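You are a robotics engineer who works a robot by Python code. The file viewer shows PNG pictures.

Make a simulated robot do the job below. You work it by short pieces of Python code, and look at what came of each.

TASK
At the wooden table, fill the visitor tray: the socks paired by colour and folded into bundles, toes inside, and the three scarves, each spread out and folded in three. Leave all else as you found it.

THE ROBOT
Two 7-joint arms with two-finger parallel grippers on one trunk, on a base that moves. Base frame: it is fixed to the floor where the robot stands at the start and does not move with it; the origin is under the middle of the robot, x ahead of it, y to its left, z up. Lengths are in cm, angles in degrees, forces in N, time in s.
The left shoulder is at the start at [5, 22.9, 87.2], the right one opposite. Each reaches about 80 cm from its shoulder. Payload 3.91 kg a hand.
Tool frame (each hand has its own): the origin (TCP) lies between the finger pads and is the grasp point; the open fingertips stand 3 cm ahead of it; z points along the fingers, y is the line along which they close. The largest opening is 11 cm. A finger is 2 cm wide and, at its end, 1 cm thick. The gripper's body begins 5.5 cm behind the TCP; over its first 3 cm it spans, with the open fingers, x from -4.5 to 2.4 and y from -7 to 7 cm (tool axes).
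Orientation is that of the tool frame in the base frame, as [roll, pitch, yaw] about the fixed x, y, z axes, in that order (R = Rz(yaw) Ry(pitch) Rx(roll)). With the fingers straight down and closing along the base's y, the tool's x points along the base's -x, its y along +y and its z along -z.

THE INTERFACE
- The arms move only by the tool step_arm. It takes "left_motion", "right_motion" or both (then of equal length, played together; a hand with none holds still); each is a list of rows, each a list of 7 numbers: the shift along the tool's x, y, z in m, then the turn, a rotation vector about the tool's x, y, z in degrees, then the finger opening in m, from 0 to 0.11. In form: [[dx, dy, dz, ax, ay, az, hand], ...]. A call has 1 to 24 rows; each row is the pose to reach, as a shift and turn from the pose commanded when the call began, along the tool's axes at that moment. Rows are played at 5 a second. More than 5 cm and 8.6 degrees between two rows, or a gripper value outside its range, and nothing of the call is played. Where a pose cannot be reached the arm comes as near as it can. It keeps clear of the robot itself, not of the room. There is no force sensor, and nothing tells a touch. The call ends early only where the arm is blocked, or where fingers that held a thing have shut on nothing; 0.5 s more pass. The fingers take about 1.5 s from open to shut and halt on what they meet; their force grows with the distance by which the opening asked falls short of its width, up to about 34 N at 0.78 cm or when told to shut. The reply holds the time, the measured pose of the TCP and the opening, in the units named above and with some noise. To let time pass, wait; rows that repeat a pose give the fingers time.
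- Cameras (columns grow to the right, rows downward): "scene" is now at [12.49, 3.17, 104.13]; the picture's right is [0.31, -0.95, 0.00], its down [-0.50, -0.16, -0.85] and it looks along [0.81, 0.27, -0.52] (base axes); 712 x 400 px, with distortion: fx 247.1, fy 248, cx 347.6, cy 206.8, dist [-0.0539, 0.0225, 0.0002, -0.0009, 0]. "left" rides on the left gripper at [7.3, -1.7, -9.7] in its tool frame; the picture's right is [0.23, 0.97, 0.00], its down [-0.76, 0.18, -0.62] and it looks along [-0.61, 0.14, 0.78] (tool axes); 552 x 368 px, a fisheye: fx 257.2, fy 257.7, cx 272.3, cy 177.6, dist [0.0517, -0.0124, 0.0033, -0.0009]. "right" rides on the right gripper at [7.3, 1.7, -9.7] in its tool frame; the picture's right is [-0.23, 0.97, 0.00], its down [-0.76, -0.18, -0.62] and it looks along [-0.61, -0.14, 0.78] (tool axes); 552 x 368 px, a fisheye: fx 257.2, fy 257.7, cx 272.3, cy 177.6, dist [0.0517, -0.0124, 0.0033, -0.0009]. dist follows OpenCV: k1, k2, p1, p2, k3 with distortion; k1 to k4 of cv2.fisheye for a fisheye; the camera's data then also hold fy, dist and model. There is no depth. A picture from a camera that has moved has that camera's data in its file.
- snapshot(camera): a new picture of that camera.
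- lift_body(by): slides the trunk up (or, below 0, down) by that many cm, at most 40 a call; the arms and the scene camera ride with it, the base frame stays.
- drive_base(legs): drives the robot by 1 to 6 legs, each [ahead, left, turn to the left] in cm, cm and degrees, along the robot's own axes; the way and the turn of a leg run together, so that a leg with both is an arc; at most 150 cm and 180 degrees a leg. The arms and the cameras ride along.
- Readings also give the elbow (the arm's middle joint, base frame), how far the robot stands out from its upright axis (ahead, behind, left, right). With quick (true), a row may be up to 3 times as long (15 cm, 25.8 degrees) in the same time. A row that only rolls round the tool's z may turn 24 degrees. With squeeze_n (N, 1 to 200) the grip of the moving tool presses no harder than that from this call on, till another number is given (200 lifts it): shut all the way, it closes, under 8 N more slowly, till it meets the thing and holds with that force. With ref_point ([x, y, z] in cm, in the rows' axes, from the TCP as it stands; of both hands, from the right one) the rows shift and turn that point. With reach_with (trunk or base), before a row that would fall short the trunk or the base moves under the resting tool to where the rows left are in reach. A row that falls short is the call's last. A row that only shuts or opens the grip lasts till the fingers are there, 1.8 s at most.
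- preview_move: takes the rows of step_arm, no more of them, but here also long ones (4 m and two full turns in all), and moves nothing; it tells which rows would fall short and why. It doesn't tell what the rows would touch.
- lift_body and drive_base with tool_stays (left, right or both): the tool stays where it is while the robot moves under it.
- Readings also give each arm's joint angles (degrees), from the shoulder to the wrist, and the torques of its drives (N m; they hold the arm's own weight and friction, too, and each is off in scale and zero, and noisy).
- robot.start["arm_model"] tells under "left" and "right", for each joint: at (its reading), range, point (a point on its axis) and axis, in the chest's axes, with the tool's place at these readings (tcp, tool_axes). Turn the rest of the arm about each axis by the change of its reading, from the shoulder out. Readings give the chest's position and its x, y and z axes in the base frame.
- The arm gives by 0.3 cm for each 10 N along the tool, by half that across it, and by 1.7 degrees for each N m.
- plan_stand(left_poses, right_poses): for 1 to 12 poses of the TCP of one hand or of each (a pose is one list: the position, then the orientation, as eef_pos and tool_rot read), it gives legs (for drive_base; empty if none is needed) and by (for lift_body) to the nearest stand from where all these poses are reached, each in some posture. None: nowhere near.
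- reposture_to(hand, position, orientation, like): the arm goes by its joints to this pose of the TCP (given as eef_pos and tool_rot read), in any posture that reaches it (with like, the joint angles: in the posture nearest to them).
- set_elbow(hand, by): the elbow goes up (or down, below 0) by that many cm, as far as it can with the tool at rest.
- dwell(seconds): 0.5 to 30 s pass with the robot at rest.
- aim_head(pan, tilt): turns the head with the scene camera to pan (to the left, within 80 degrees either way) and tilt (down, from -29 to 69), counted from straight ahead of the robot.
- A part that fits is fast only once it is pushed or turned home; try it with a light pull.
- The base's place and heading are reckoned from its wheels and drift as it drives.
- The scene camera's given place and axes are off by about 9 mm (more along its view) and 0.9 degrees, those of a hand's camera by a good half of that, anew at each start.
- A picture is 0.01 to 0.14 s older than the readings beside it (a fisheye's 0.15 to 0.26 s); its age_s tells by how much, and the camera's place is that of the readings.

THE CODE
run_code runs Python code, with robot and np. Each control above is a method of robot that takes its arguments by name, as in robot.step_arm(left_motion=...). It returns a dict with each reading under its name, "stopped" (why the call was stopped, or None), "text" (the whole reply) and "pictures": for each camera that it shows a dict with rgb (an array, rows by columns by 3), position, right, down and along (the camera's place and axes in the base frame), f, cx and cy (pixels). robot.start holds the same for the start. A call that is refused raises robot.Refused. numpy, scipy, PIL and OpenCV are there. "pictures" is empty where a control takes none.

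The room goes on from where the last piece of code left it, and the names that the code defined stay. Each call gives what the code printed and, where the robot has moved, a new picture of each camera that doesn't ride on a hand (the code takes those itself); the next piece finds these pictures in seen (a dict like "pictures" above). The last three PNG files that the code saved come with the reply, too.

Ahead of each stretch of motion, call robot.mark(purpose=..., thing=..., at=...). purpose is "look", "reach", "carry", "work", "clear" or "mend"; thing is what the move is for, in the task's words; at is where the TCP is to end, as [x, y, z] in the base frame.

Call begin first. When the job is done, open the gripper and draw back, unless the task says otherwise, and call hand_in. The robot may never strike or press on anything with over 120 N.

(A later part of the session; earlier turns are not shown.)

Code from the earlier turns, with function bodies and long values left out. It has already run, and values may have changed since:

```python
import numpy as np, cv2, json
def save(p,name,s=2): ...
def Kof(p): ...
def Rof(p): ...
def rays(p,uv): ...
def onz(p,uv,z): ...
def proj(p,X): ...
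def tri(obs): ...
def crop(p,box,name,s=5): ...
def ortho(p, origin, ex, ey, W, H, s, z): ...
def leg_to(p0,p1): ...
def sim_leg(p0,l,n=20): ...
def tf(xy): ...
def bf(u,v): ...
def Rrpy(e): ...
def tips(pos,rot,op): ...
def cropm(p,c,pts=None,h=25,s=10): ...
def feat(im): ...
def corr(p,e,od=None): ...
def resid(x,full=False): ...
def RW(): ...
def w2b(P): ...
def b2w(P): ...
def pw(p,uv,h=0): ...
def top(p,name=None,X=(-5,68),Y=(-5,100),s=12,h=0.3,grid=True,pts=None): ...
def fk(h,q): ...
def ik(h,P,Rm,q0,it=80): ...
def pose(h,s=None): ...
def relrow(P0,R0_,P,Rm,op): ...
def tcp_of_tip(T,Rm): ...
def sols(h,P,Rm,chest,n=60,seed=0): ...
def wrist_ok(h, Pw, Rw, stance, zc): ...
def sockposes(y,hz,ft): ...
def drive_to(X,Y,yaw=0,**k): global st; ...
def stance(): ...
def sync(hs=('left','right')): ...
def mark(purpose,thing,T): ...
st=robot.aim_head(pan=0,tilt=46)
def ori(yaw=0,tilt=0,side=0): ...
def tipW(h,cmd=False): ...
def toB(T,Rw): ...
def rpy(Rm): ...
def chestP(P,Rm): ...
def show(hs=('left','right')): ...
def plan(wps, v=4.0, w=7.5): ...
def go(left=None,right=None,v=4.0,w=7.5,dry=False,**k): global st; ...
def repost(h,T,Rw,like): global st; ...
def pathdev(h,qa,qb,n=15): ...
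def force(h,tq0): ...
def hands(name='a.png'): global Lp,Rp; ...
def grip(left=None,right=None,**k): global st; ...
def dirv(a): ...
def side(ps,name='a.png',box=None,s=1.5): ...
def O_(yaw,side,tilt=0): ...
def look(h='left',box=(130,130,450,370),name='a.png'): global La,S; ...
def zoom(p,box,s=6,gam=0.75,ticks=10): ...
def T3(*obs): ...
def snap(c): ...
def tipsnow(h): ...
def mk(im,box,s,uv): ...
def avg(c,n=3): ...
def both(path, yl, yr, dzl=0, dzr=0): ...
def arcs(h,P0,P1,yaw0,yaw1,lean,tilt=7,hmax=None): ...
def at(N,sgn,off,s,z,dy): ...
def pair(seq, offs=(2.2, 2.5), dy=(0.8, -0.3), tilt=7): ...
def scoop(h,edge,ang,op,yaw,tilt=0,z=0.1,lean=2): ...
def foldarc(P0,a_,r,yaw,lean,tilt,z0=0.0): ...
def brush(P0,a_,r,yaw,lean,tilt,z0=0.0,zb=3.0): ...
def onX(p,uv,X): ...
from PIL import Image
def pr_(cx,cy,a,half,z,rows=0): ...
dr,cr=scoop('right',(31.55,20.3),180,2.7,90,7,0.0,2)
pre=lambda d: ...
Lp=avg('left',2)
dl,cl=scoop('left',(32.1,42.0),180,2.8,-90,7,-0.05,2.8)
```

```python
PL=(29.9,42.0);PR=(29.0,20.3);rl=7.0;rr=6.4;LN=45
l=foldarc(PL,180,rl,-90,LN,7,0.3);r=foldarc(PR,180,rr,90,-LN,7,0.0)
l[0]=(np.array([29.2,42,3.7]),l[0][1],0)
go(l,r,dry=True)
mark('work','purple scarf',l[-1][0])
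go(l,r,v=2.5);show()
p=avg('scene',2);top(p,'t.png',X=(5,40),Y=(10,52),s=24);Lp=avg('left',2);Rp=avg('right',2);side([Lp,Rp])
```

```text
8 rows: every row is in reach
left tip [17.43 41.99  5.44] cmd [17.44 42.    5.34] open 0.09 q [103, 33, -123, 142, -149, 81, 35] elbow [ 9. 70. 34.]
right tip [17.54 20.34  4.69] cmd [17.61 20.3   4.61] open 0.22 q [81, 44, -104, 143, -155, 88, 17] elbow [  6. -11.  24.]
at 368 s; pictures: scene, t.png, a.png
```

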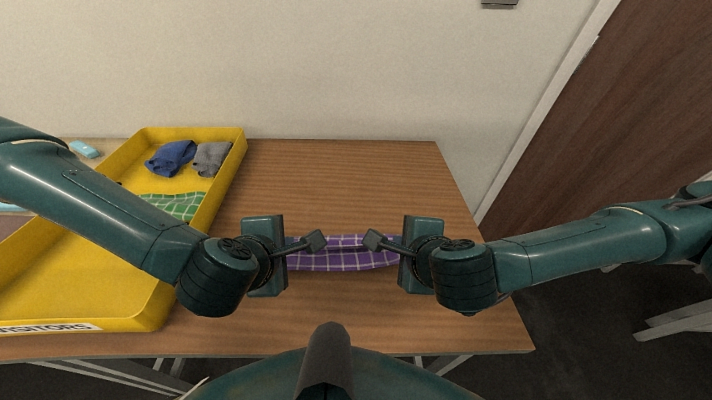

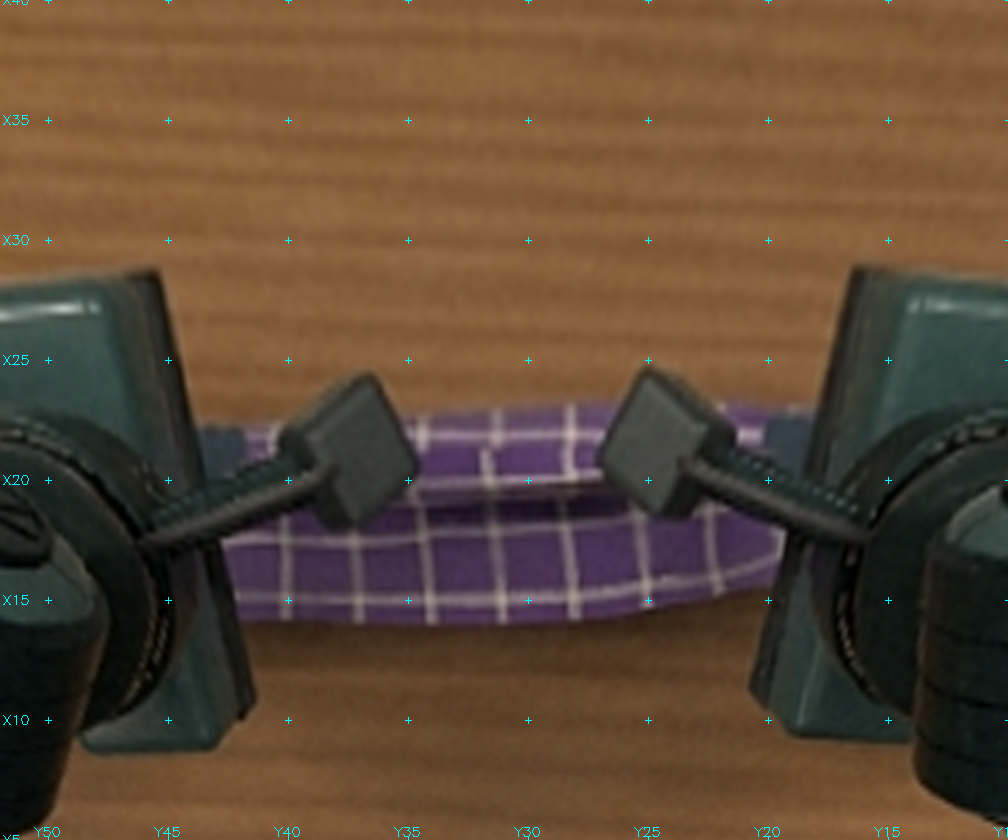

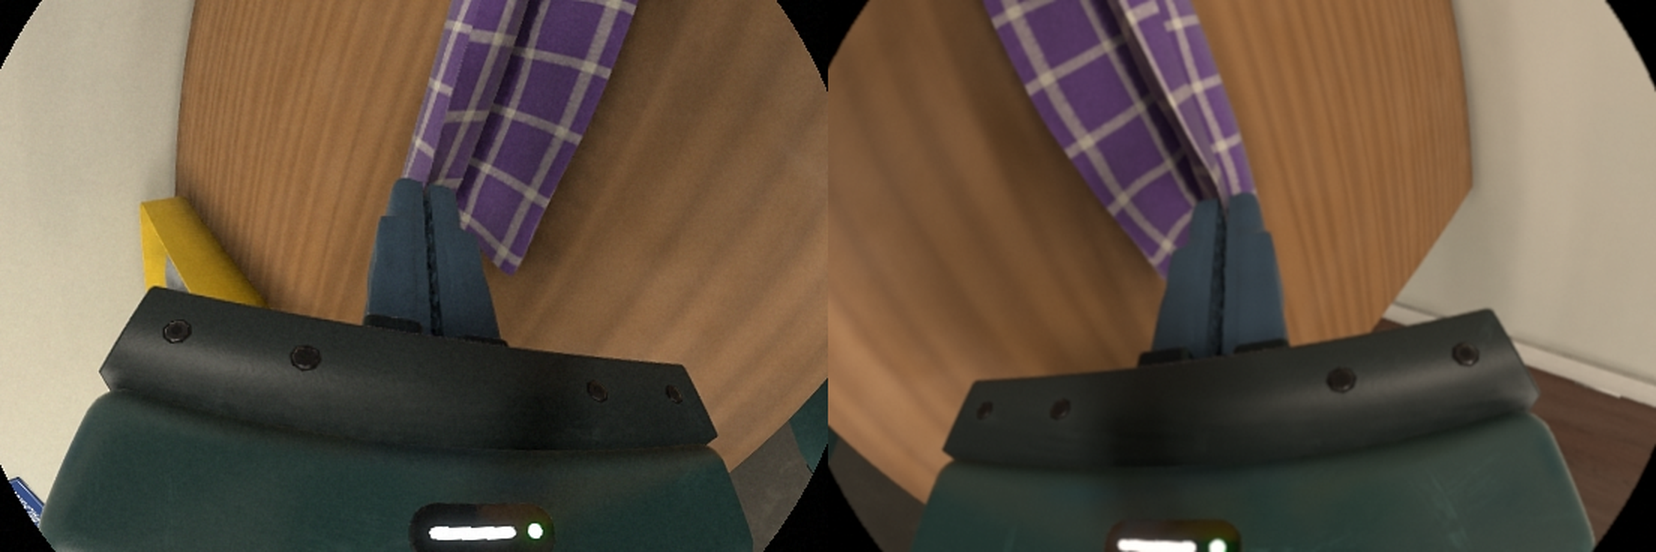

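```python
bl=[((17.1,42,4.4),O_(-90,43,7),1.6,2),((15.2,42,3.4),O_(-90,34,7),2.0),((12.3,42,3.5),O_(-90,20,7),2.2),((11.5,42.5,7),O_(-90,8,7),3.5),((15,42.5,11),O_(-90,0,7),6)]
br=[((17.1,20.3,4.0),O_(90,-43,7),1.6,2),((15.2,20.3,3.2),O_(90,-34,7),2.0),((12.3,20.3,3.3),O_(90,-20,7),2.2),((11.5,19.8,7),O_(90,-8,7),3.5),((15,19.8,11),O_(90,0,7),6)]
go(bl,br,dry=True)
mark('work','purple scarf',bl[2][0])
go(bl,br,v=2.2);show()
p=avg('scene',2);top(p,'t.png',X=(5,40),Y=(10,52),s=24);Lp=avg('left',2);Rp=avg('right',2);side([Lp,Rp])
```

```text
10 rows: every row is in reach
left tip [14.9  42.46 11.09] cmd [15.  42.5 11. ] open 5.95 q [115, 40, -110, 120, -72, 72, -16] elbow [ 5. 73. 38.]
right tip [14.99 19.69 11.07] cmd [15.  19.8 11. ] open 5.98 q [95, 45, -86, 120, -82, 87, -14] elbow [  6. -12.  30.]
at 371 s; pictures: scene, t.png, a.png
```

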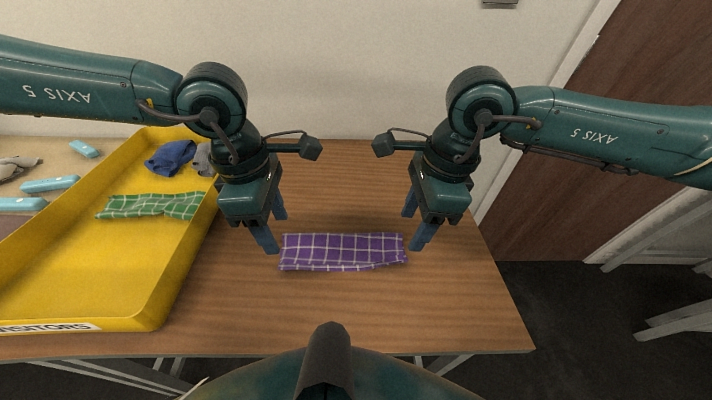

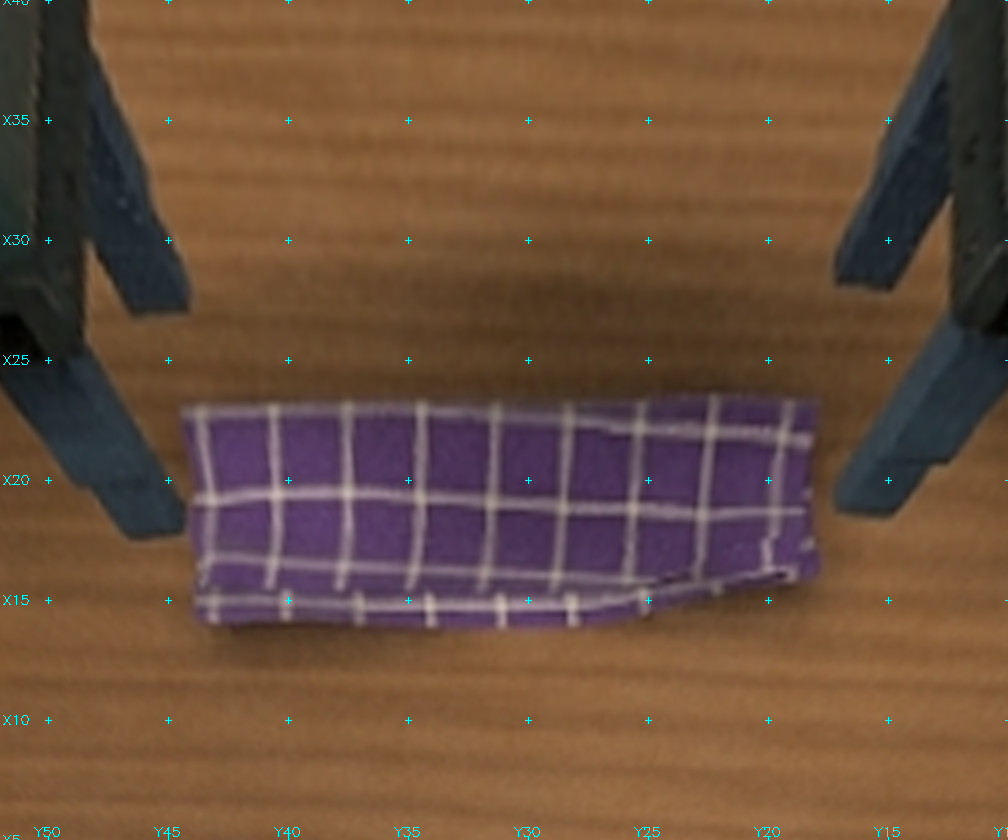

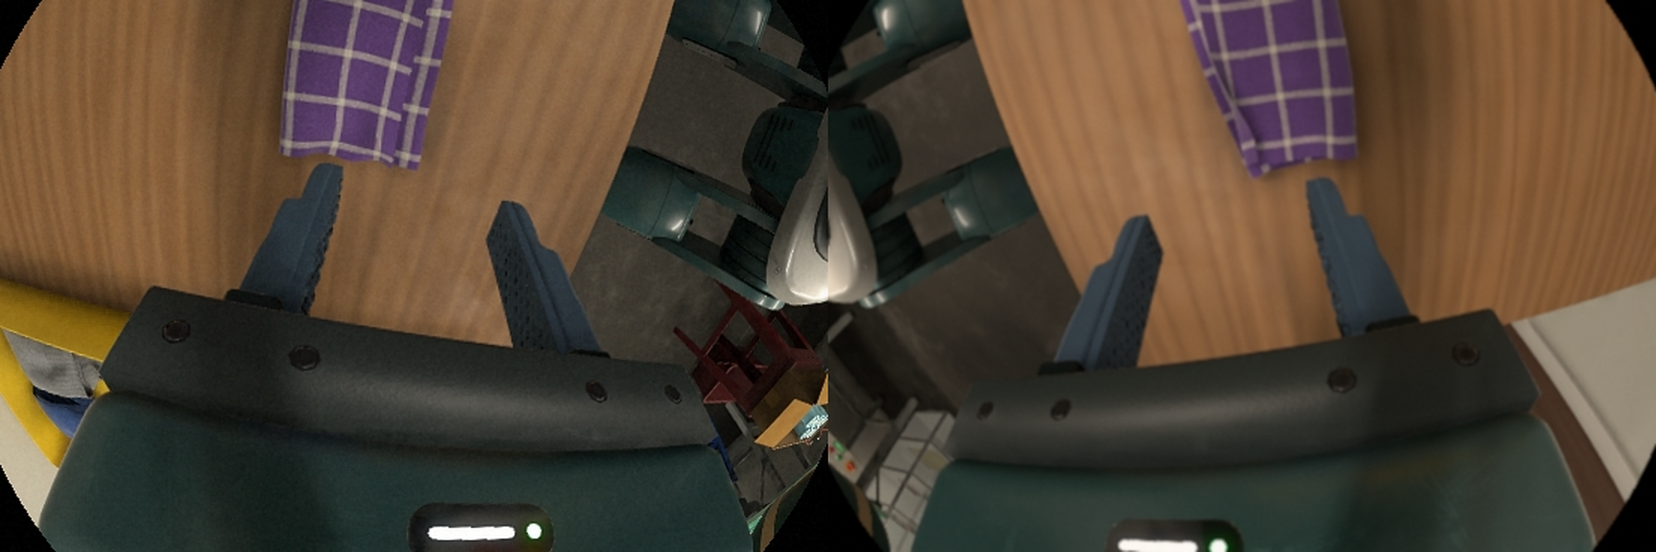

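```python
a=top(Lp,None,X=(9,27),Y=(30,48),s=40,h=0.8);b=top(Rp,None,X=(9,27),Y=(14,32),s=40,h=0.8)
Image.fromarray(np.hstack([a,b])).save('t.png')
Image.fromarray(zoom(p,(270,220,420,285),10)).save('s.png')
print({k:v for k,v in st.items() if 'stand' in k or 'out' in k})
```

```text
{"left joints allow a turn about the tool's z of": [160.0, -210.0], "right joints allow a turn about the tool's z of": [190.0, -150.0], 'stands out': [43.0, 30.0, 48.0, 49.0]}
at 371 s; pictures: t.png, s.png
```

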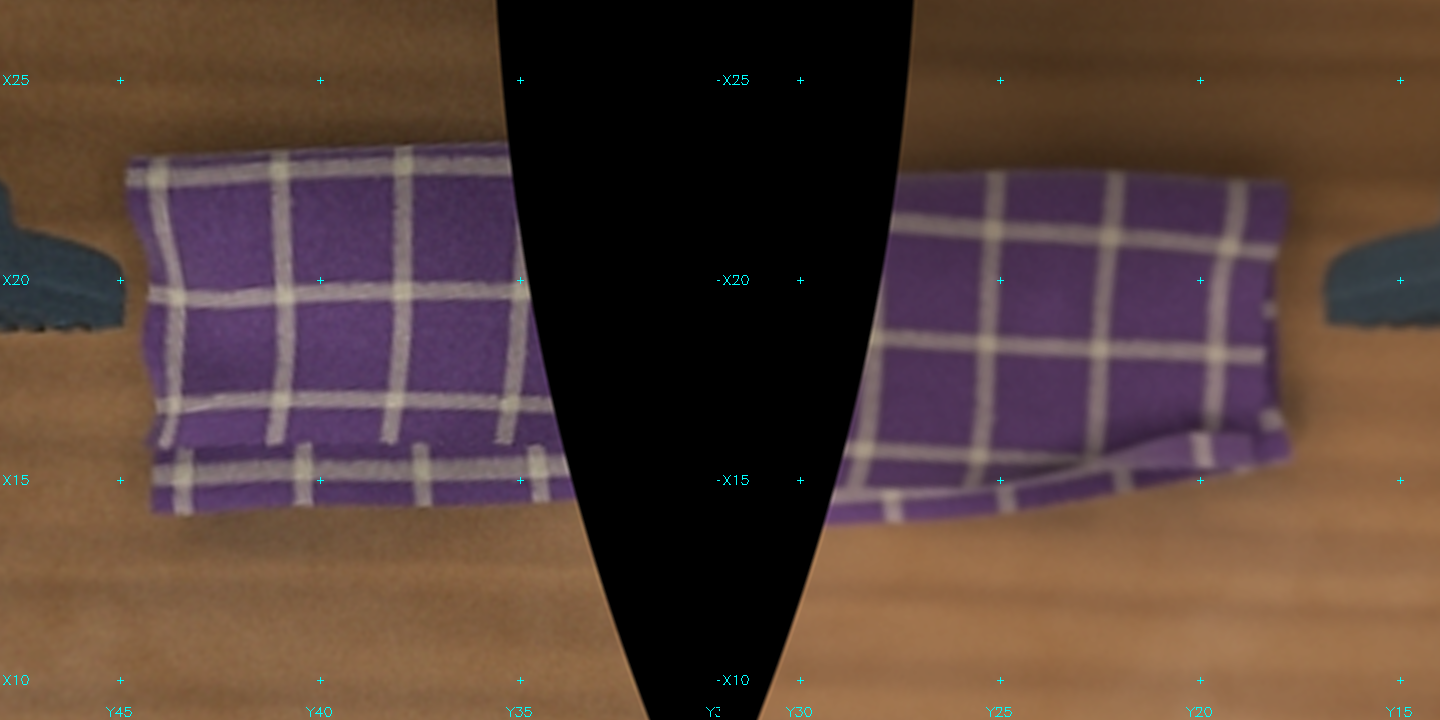

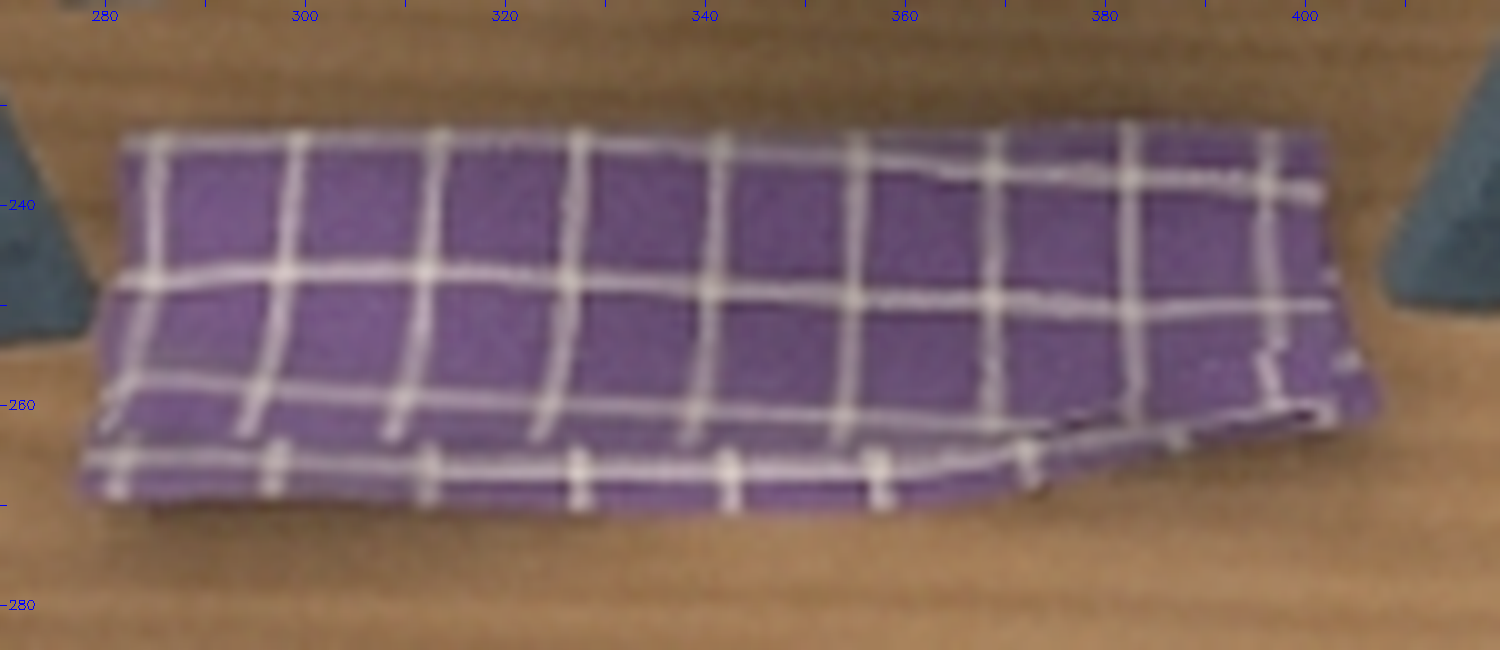

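```python
dl,cl=scoop('left',(13.4,40.1),0,4.4,-90,7,0.25,1.0);dr,cr=scoop('right',(13.8,21.9),0,4.0,90,7,0.1,3)
print(len(cl),len(cr))
mark('reach','purple scarf',dl[0][0])
pre=lambda d,z=3.0:[(d[0][0]+[0,0,z],d[0][1],d[0][2])]
go(pre(dl)+dl+cl,pre(dr)+dr+cr,dry=True)
go(pre(dl)+dl,pre(dr)+dr,v=2.5);show()
Lp=avg('left',2);Rp=avg('right',2);side([Lp,Rp])
```

```text
8 8
14 rows: every row is in reach
left tip [15.6  40.12  0.45] cmd [15.6  40.1   0.25] open 4.56 q [103, 32, -118, 117, -88, 60, -9] elbow [ 9. 70. 34.]
right tip [15.8  21.83  0.34] cmd [15.8 21.9  0.1] open 4.12 q [83, 41, -95, 119, -101, 77, -11] elbow [  7. -10.  25.]
at 373 s; pictures: scene, a.png
```

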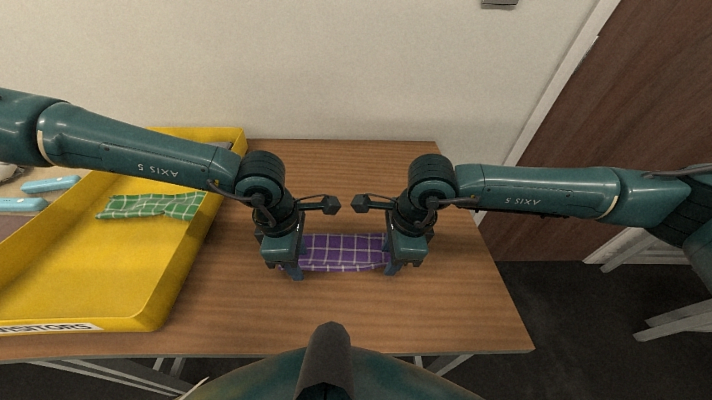

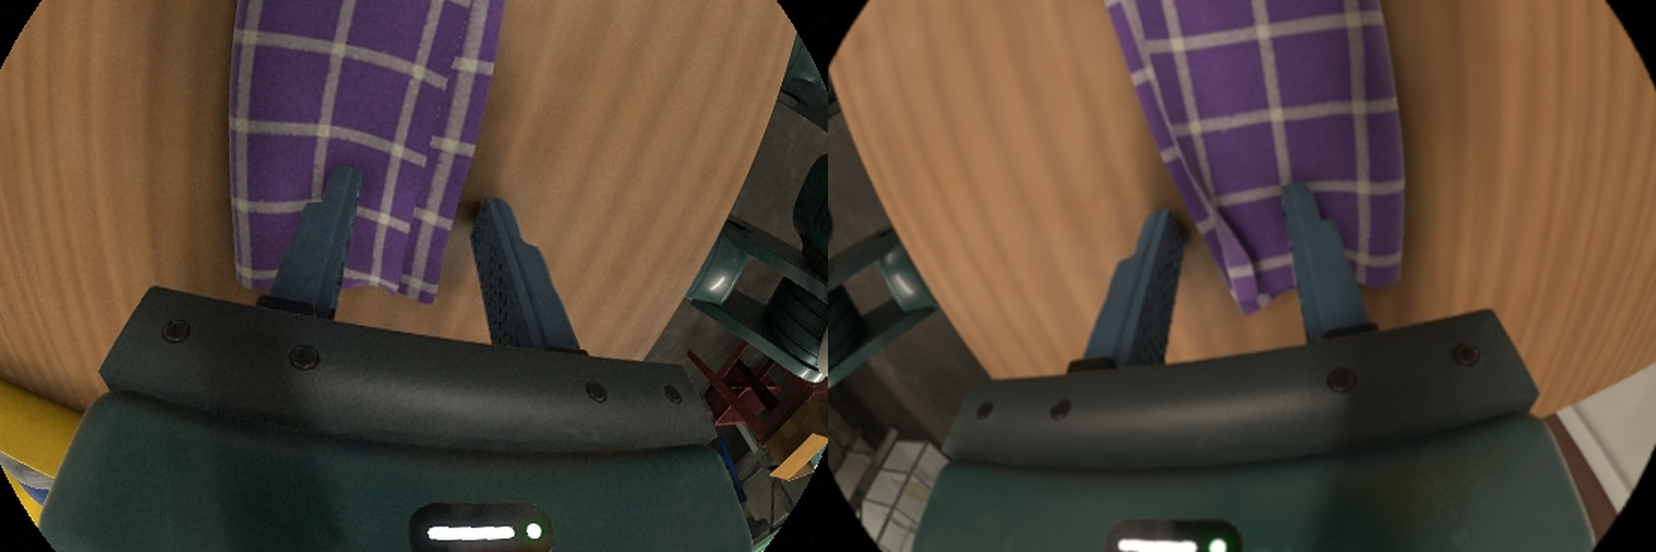

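```python
go(cl,cr,v=2);show()
hands('b.png')
if st['left gripper opening' ] if False else True: pass
print([k for k in st if 'open' in k])
```

```text
left tip [17.62 40.03  0.49] cmd [17.65 40.1   0.25] open 0.43 q [103, 32, -117, 112, -87, 60, -13] elbow [ 9. 70. 34.]
right tip [17.68 21.85  0.35] cmd [17.65 21.9   0.1 ] open 0.47 q [83, 40, -94, 115, -100, 77, -14] elbow [ 7. -9. 25.]
['left_opening', 'right_opening']
at 379 s; pictures: scene, b.png
```

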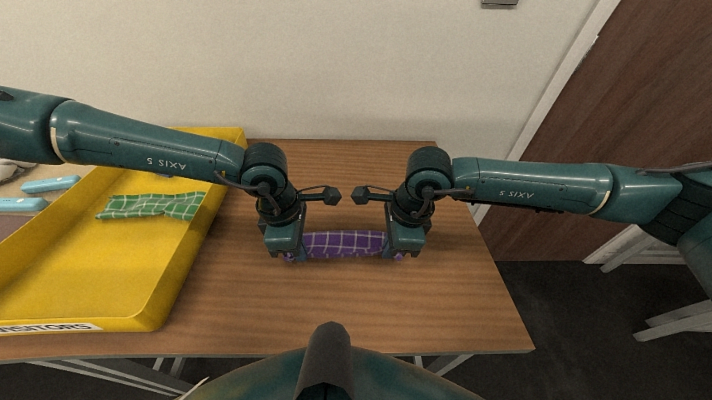

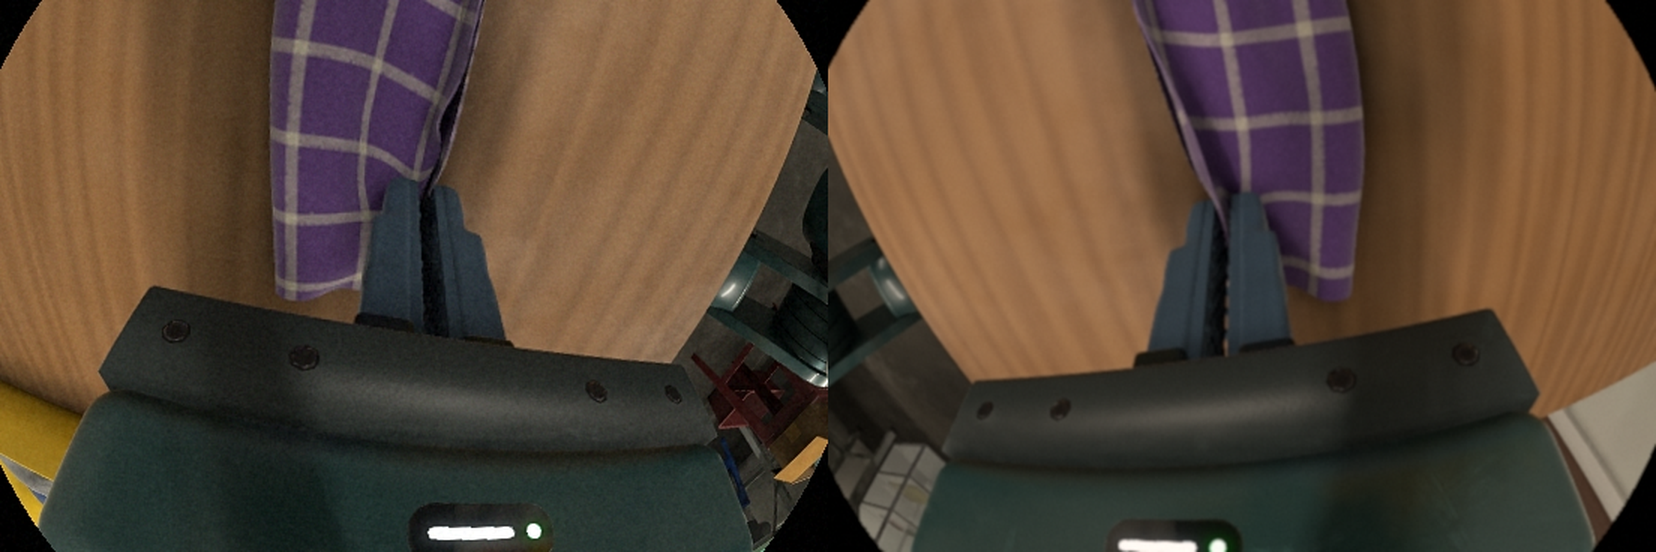

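```python
mark('carry','purple scarf',(29,40.2,16.5))
l,r=both([(18.3,3,7,0,0,2),(21,9,7,3,0),(29,16.5,7,8,0)],40.2,21.8,0.2,0)
go(l,r,v=2.5);show()
p=avg('scene',2);Image.fromarray(zoom(p,(230,110,460,260),6)).save('s.png');hands('a.png')
```

```text
left tip [28.98 40.22 16.79] cmd [29.  40.2 16.7] open 0.22 q [114, 28, -105, 90, -72, 76, -31] elbow [ 9. 67. 39.]
right tip [29.   21.72 16.55] cmd [29.  21.8 16.5] open 0.22 q [99, 32, -85, 91, -86, 90, -30] elbow [10. -6. 33.]
at 382 s; pictures: scene, s.png, a.png
```

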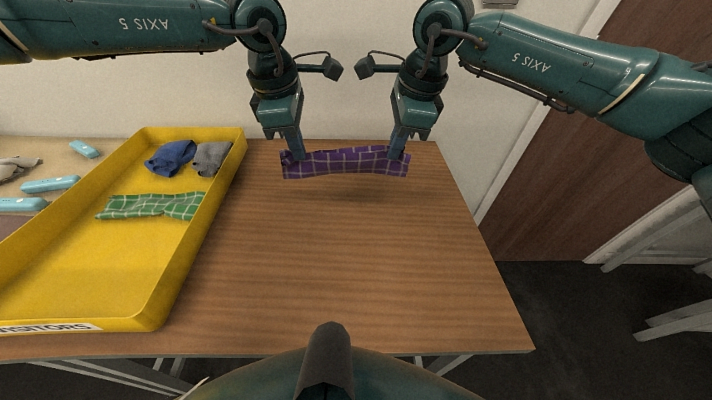

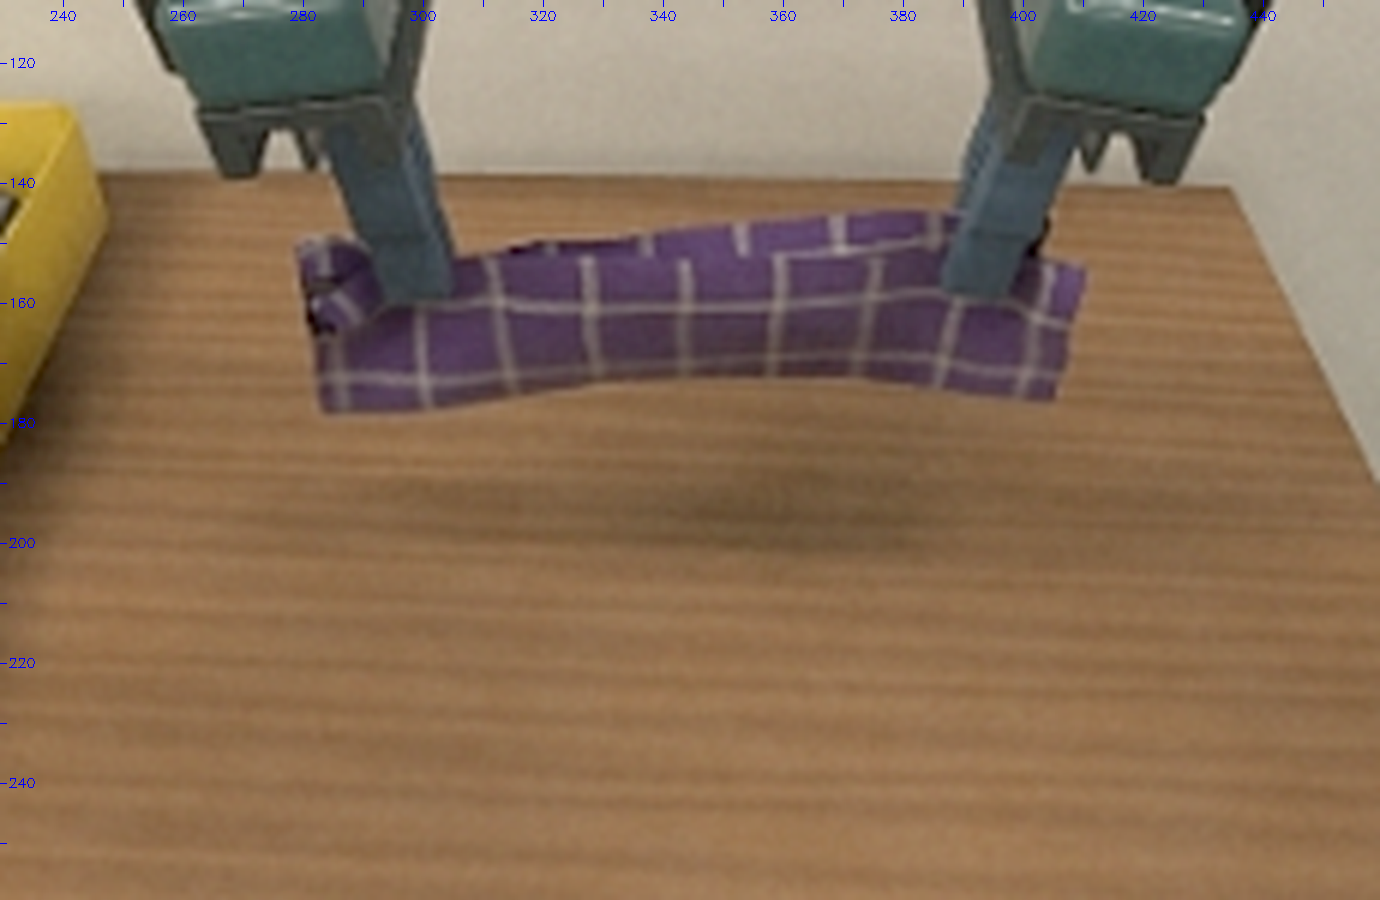

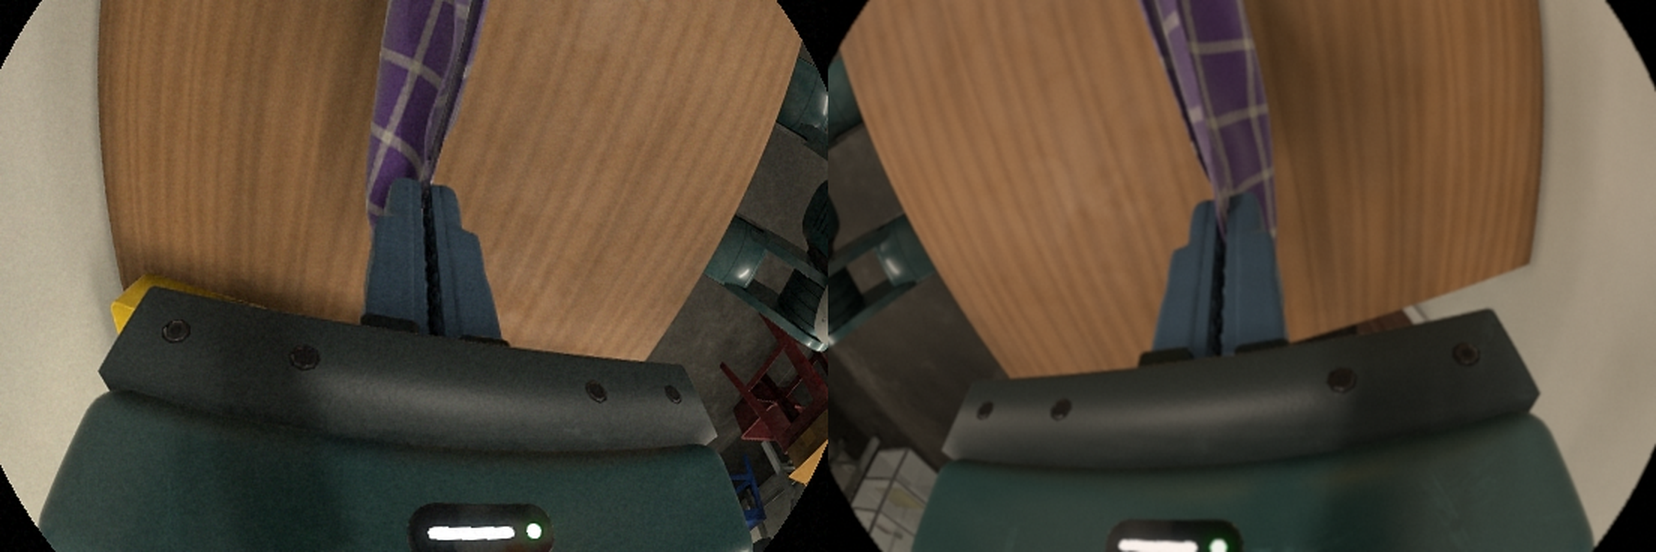

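```python
mark('carry','purple scarf',(19.6,85.3,16.7))
drive_to(-32,76.7,0);show()
p=avg('scene',2);Image.fromarray(p['rgb']).resize((1424,800),Image.LANCZOS).save('s.png');top(p,'t.png',X=(-3,62),Y=(52,100),s=16,h=0.8);hands('a.png')
```

```text
stopped None at [-31.47  76.8    0.    28.47]
left tip [20.02 84.93 16.74] cmd [20.02 84.93 16.74] open 0.22 q [114, 28, -105, 90, -72, 76, -31] elbow [ -0. 112.  39.]
right tip [20.09 66.41 16.52] cmd [20.09 66.41 16.52] open 0.22 q [99, 32, -85, 91, -86, 90, -30] elbow [ 1. 39. 33.]
at 387 s; pictures: scene, s.png, t.png, a.png
```

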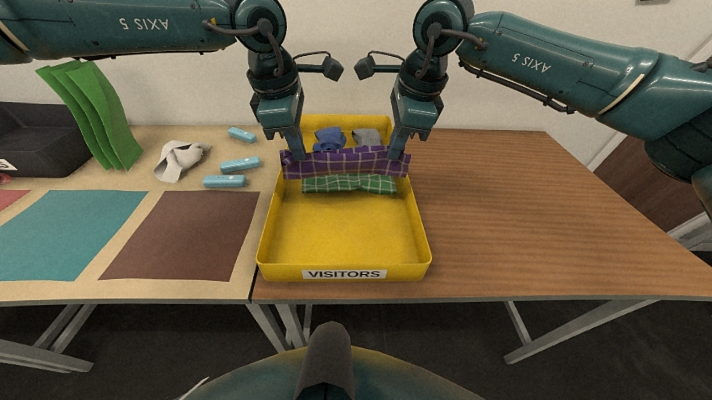

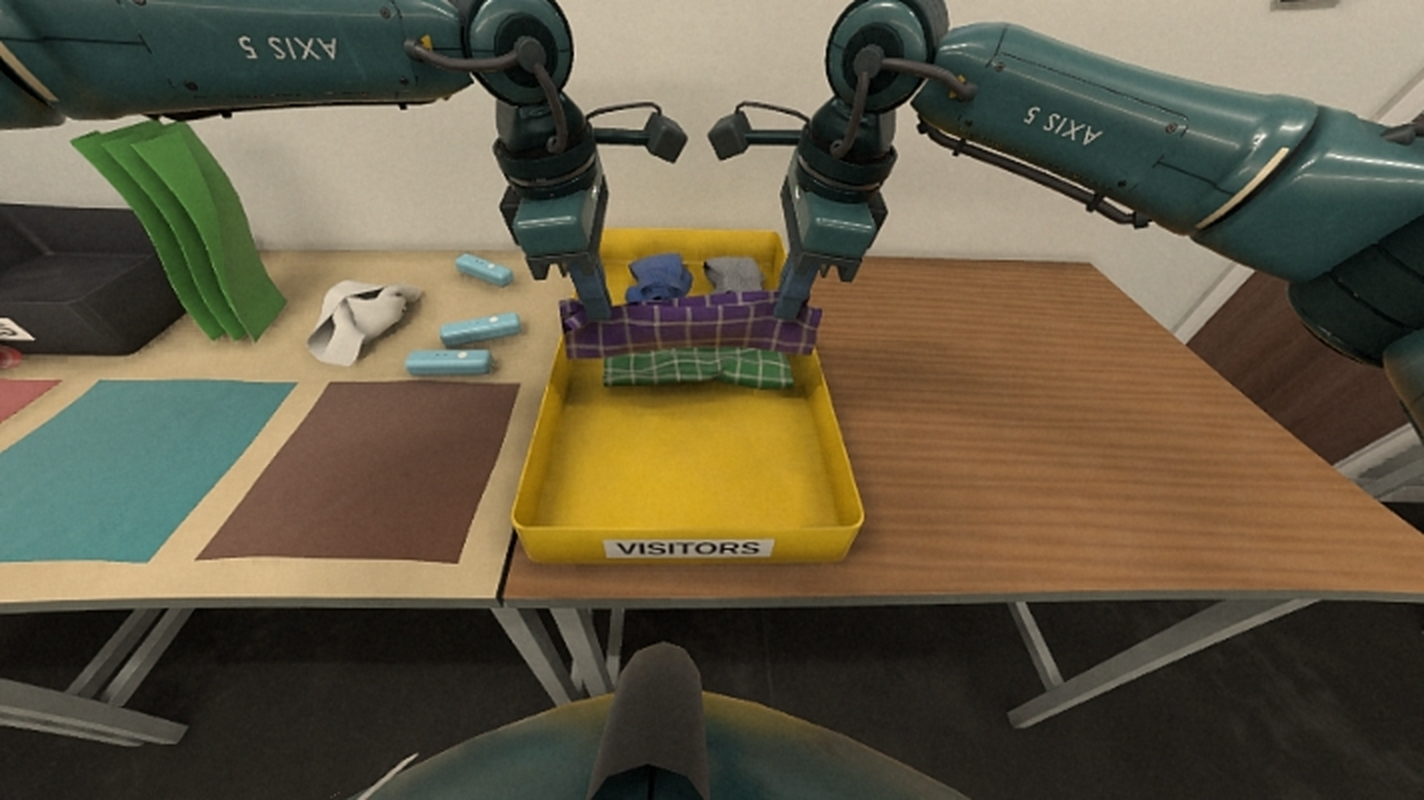

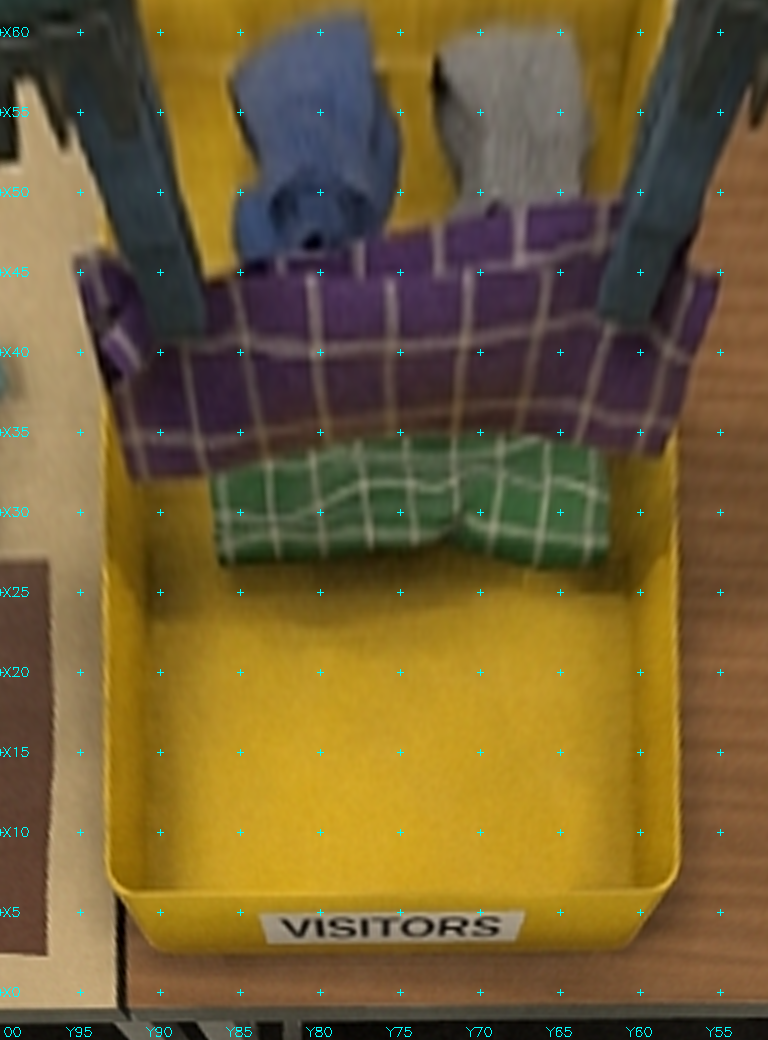

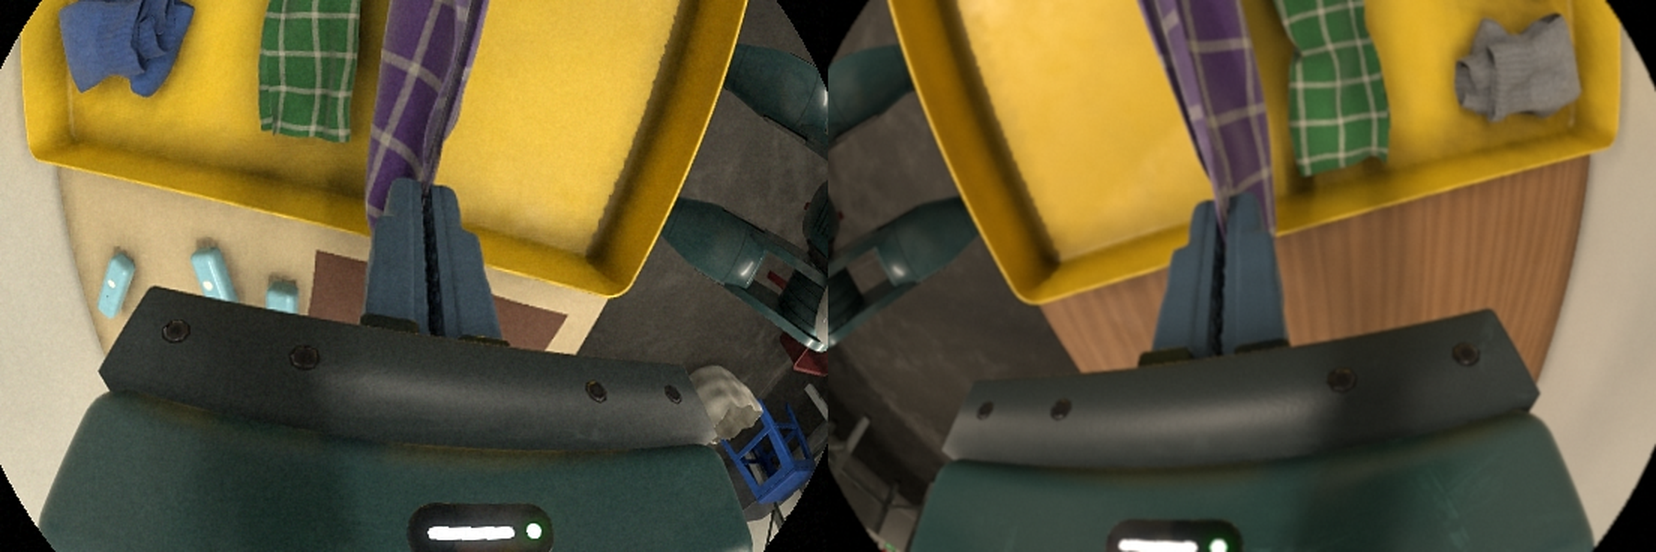

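```python
Lp=avg('left',2);Rp=avg('right',2)
a=top(Lp,None,X=(-2,38),Y=(76,96),s=20,h=0.8);b=top(Rp,None,X=(-2,38),Y=(55,75),s=20,h=0.8)
c=top(Lp,None,X=(-2,38),Y=(76,96),s=20,h=7);d=top(Rp,None,X=(-2,38),Y=(55,75),s=20,h=7)
Image.fromarray(np.hstack([a,b,c,d])).save('t.png')
```

```text
at 387 s; pictures: t.png
```

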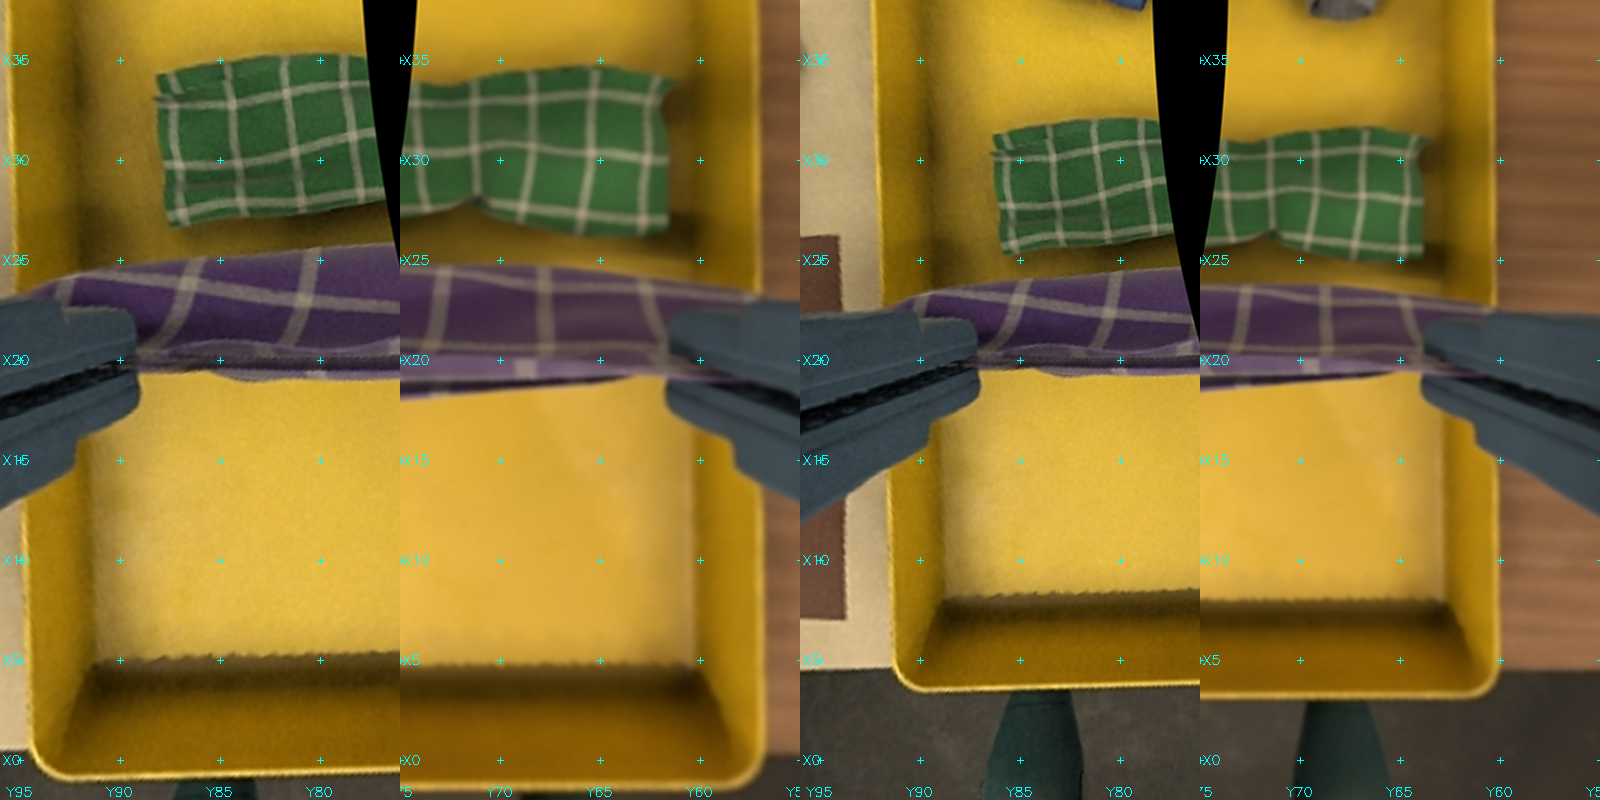

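```python
mark('carry','purple scarf',(19.8,85.2,2.0))
l,r=both([(22.2,10,7,8,0),(22.2,6,7,8,0,2),(21,3.2,7,8,0,2),(19.8,1.8,7,6,0,2)],85.2,66.75,0.2,0)
go(l,r,dry=True)
go(l,r,v=2.5);show();hands('a.png')
```

```text
8 rows: every row is in reach
left tip [19.79 85.16  1.98] cmd [19.8 85.2  2. ] open 0.22 q [100, 27, -113, 91, -83, 63, -28] elbow [  2. 112.  33.]
right tip [19.8  66.75  1.77] cmd [19.8  66.75  1.8 ] open 0.22 q [85, 32, -92, 91, -96, 77, -29] elbow [ 1. 39. 26.]
at 389 s; pictures: scene, a.png
```

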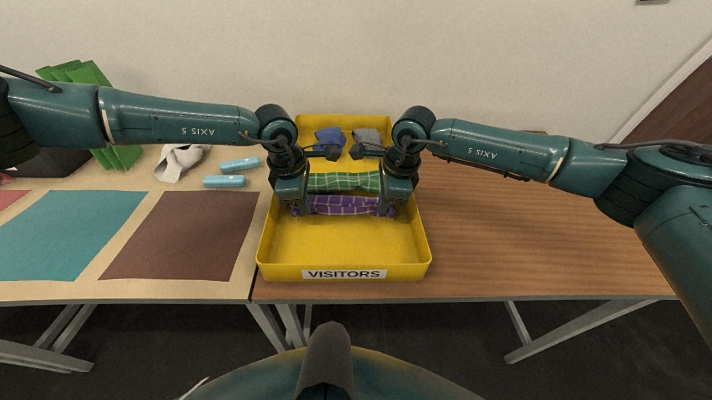

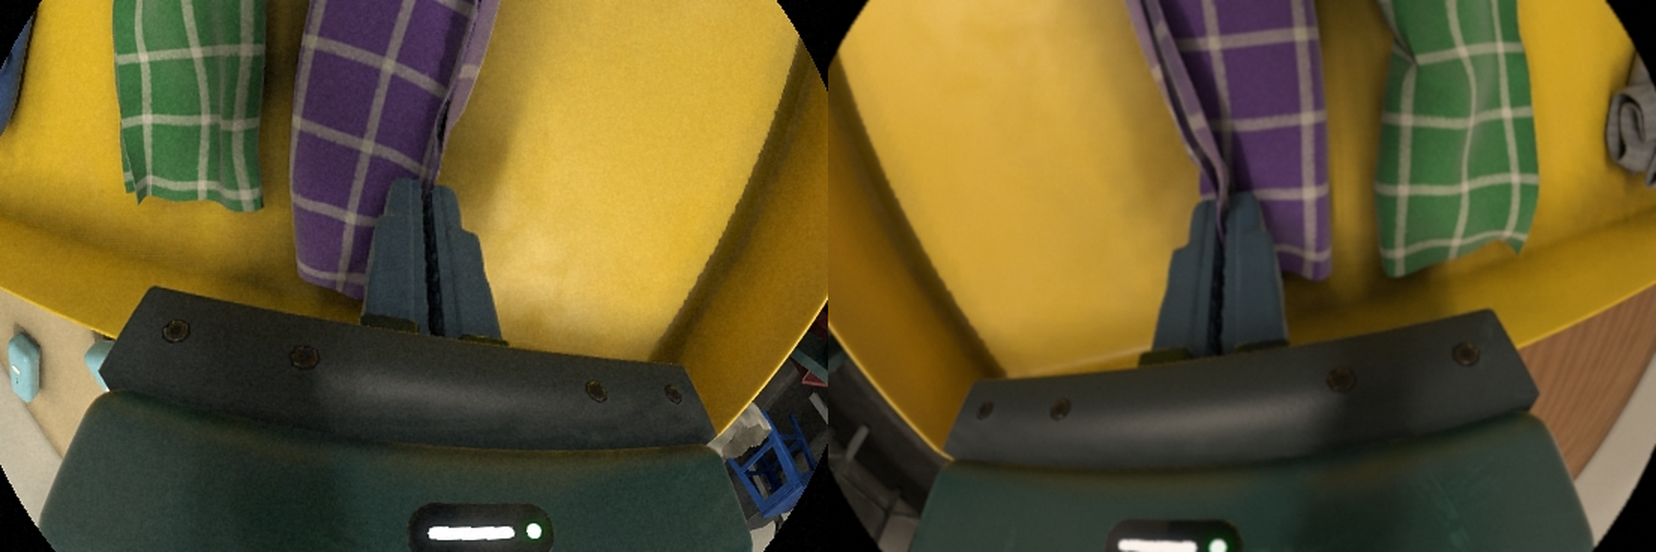

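```python
mark('clear','purple scarf',(17.5,85.2,2.0))
l,r=both([(19.0,1.7,7,5,1.8,2),(18.2,1.7,7,3,3.4,2),(17.4,1.7,7,2,5,3)],85.2,66.75,0.2,0)
go(l,r,v=2.5);show();Lp=avg('left',2);Rp=avg('right',2);side([Lp,Rp])
p=avg('scene',2);Image.fromarray(zoom(p,(270,160,425,245),9)).save('s.png')
```

```text
left tip [17.35 85.19  1.95] cmd [17.4 85.2  1.9] open 4.96 q [100, 28, -112, 93, -80, 65, -28] elbow [  1. 112.  33.]
right tip [17.36 66.72  1.69] cmd [17.4  66.75  1.7 ] open 5.05 q [84, 32, -91, 94, -94, 79, -28] elbow [ 1. 39. 26.]
at 391 s; pictures: scene, a.png, s.png
```

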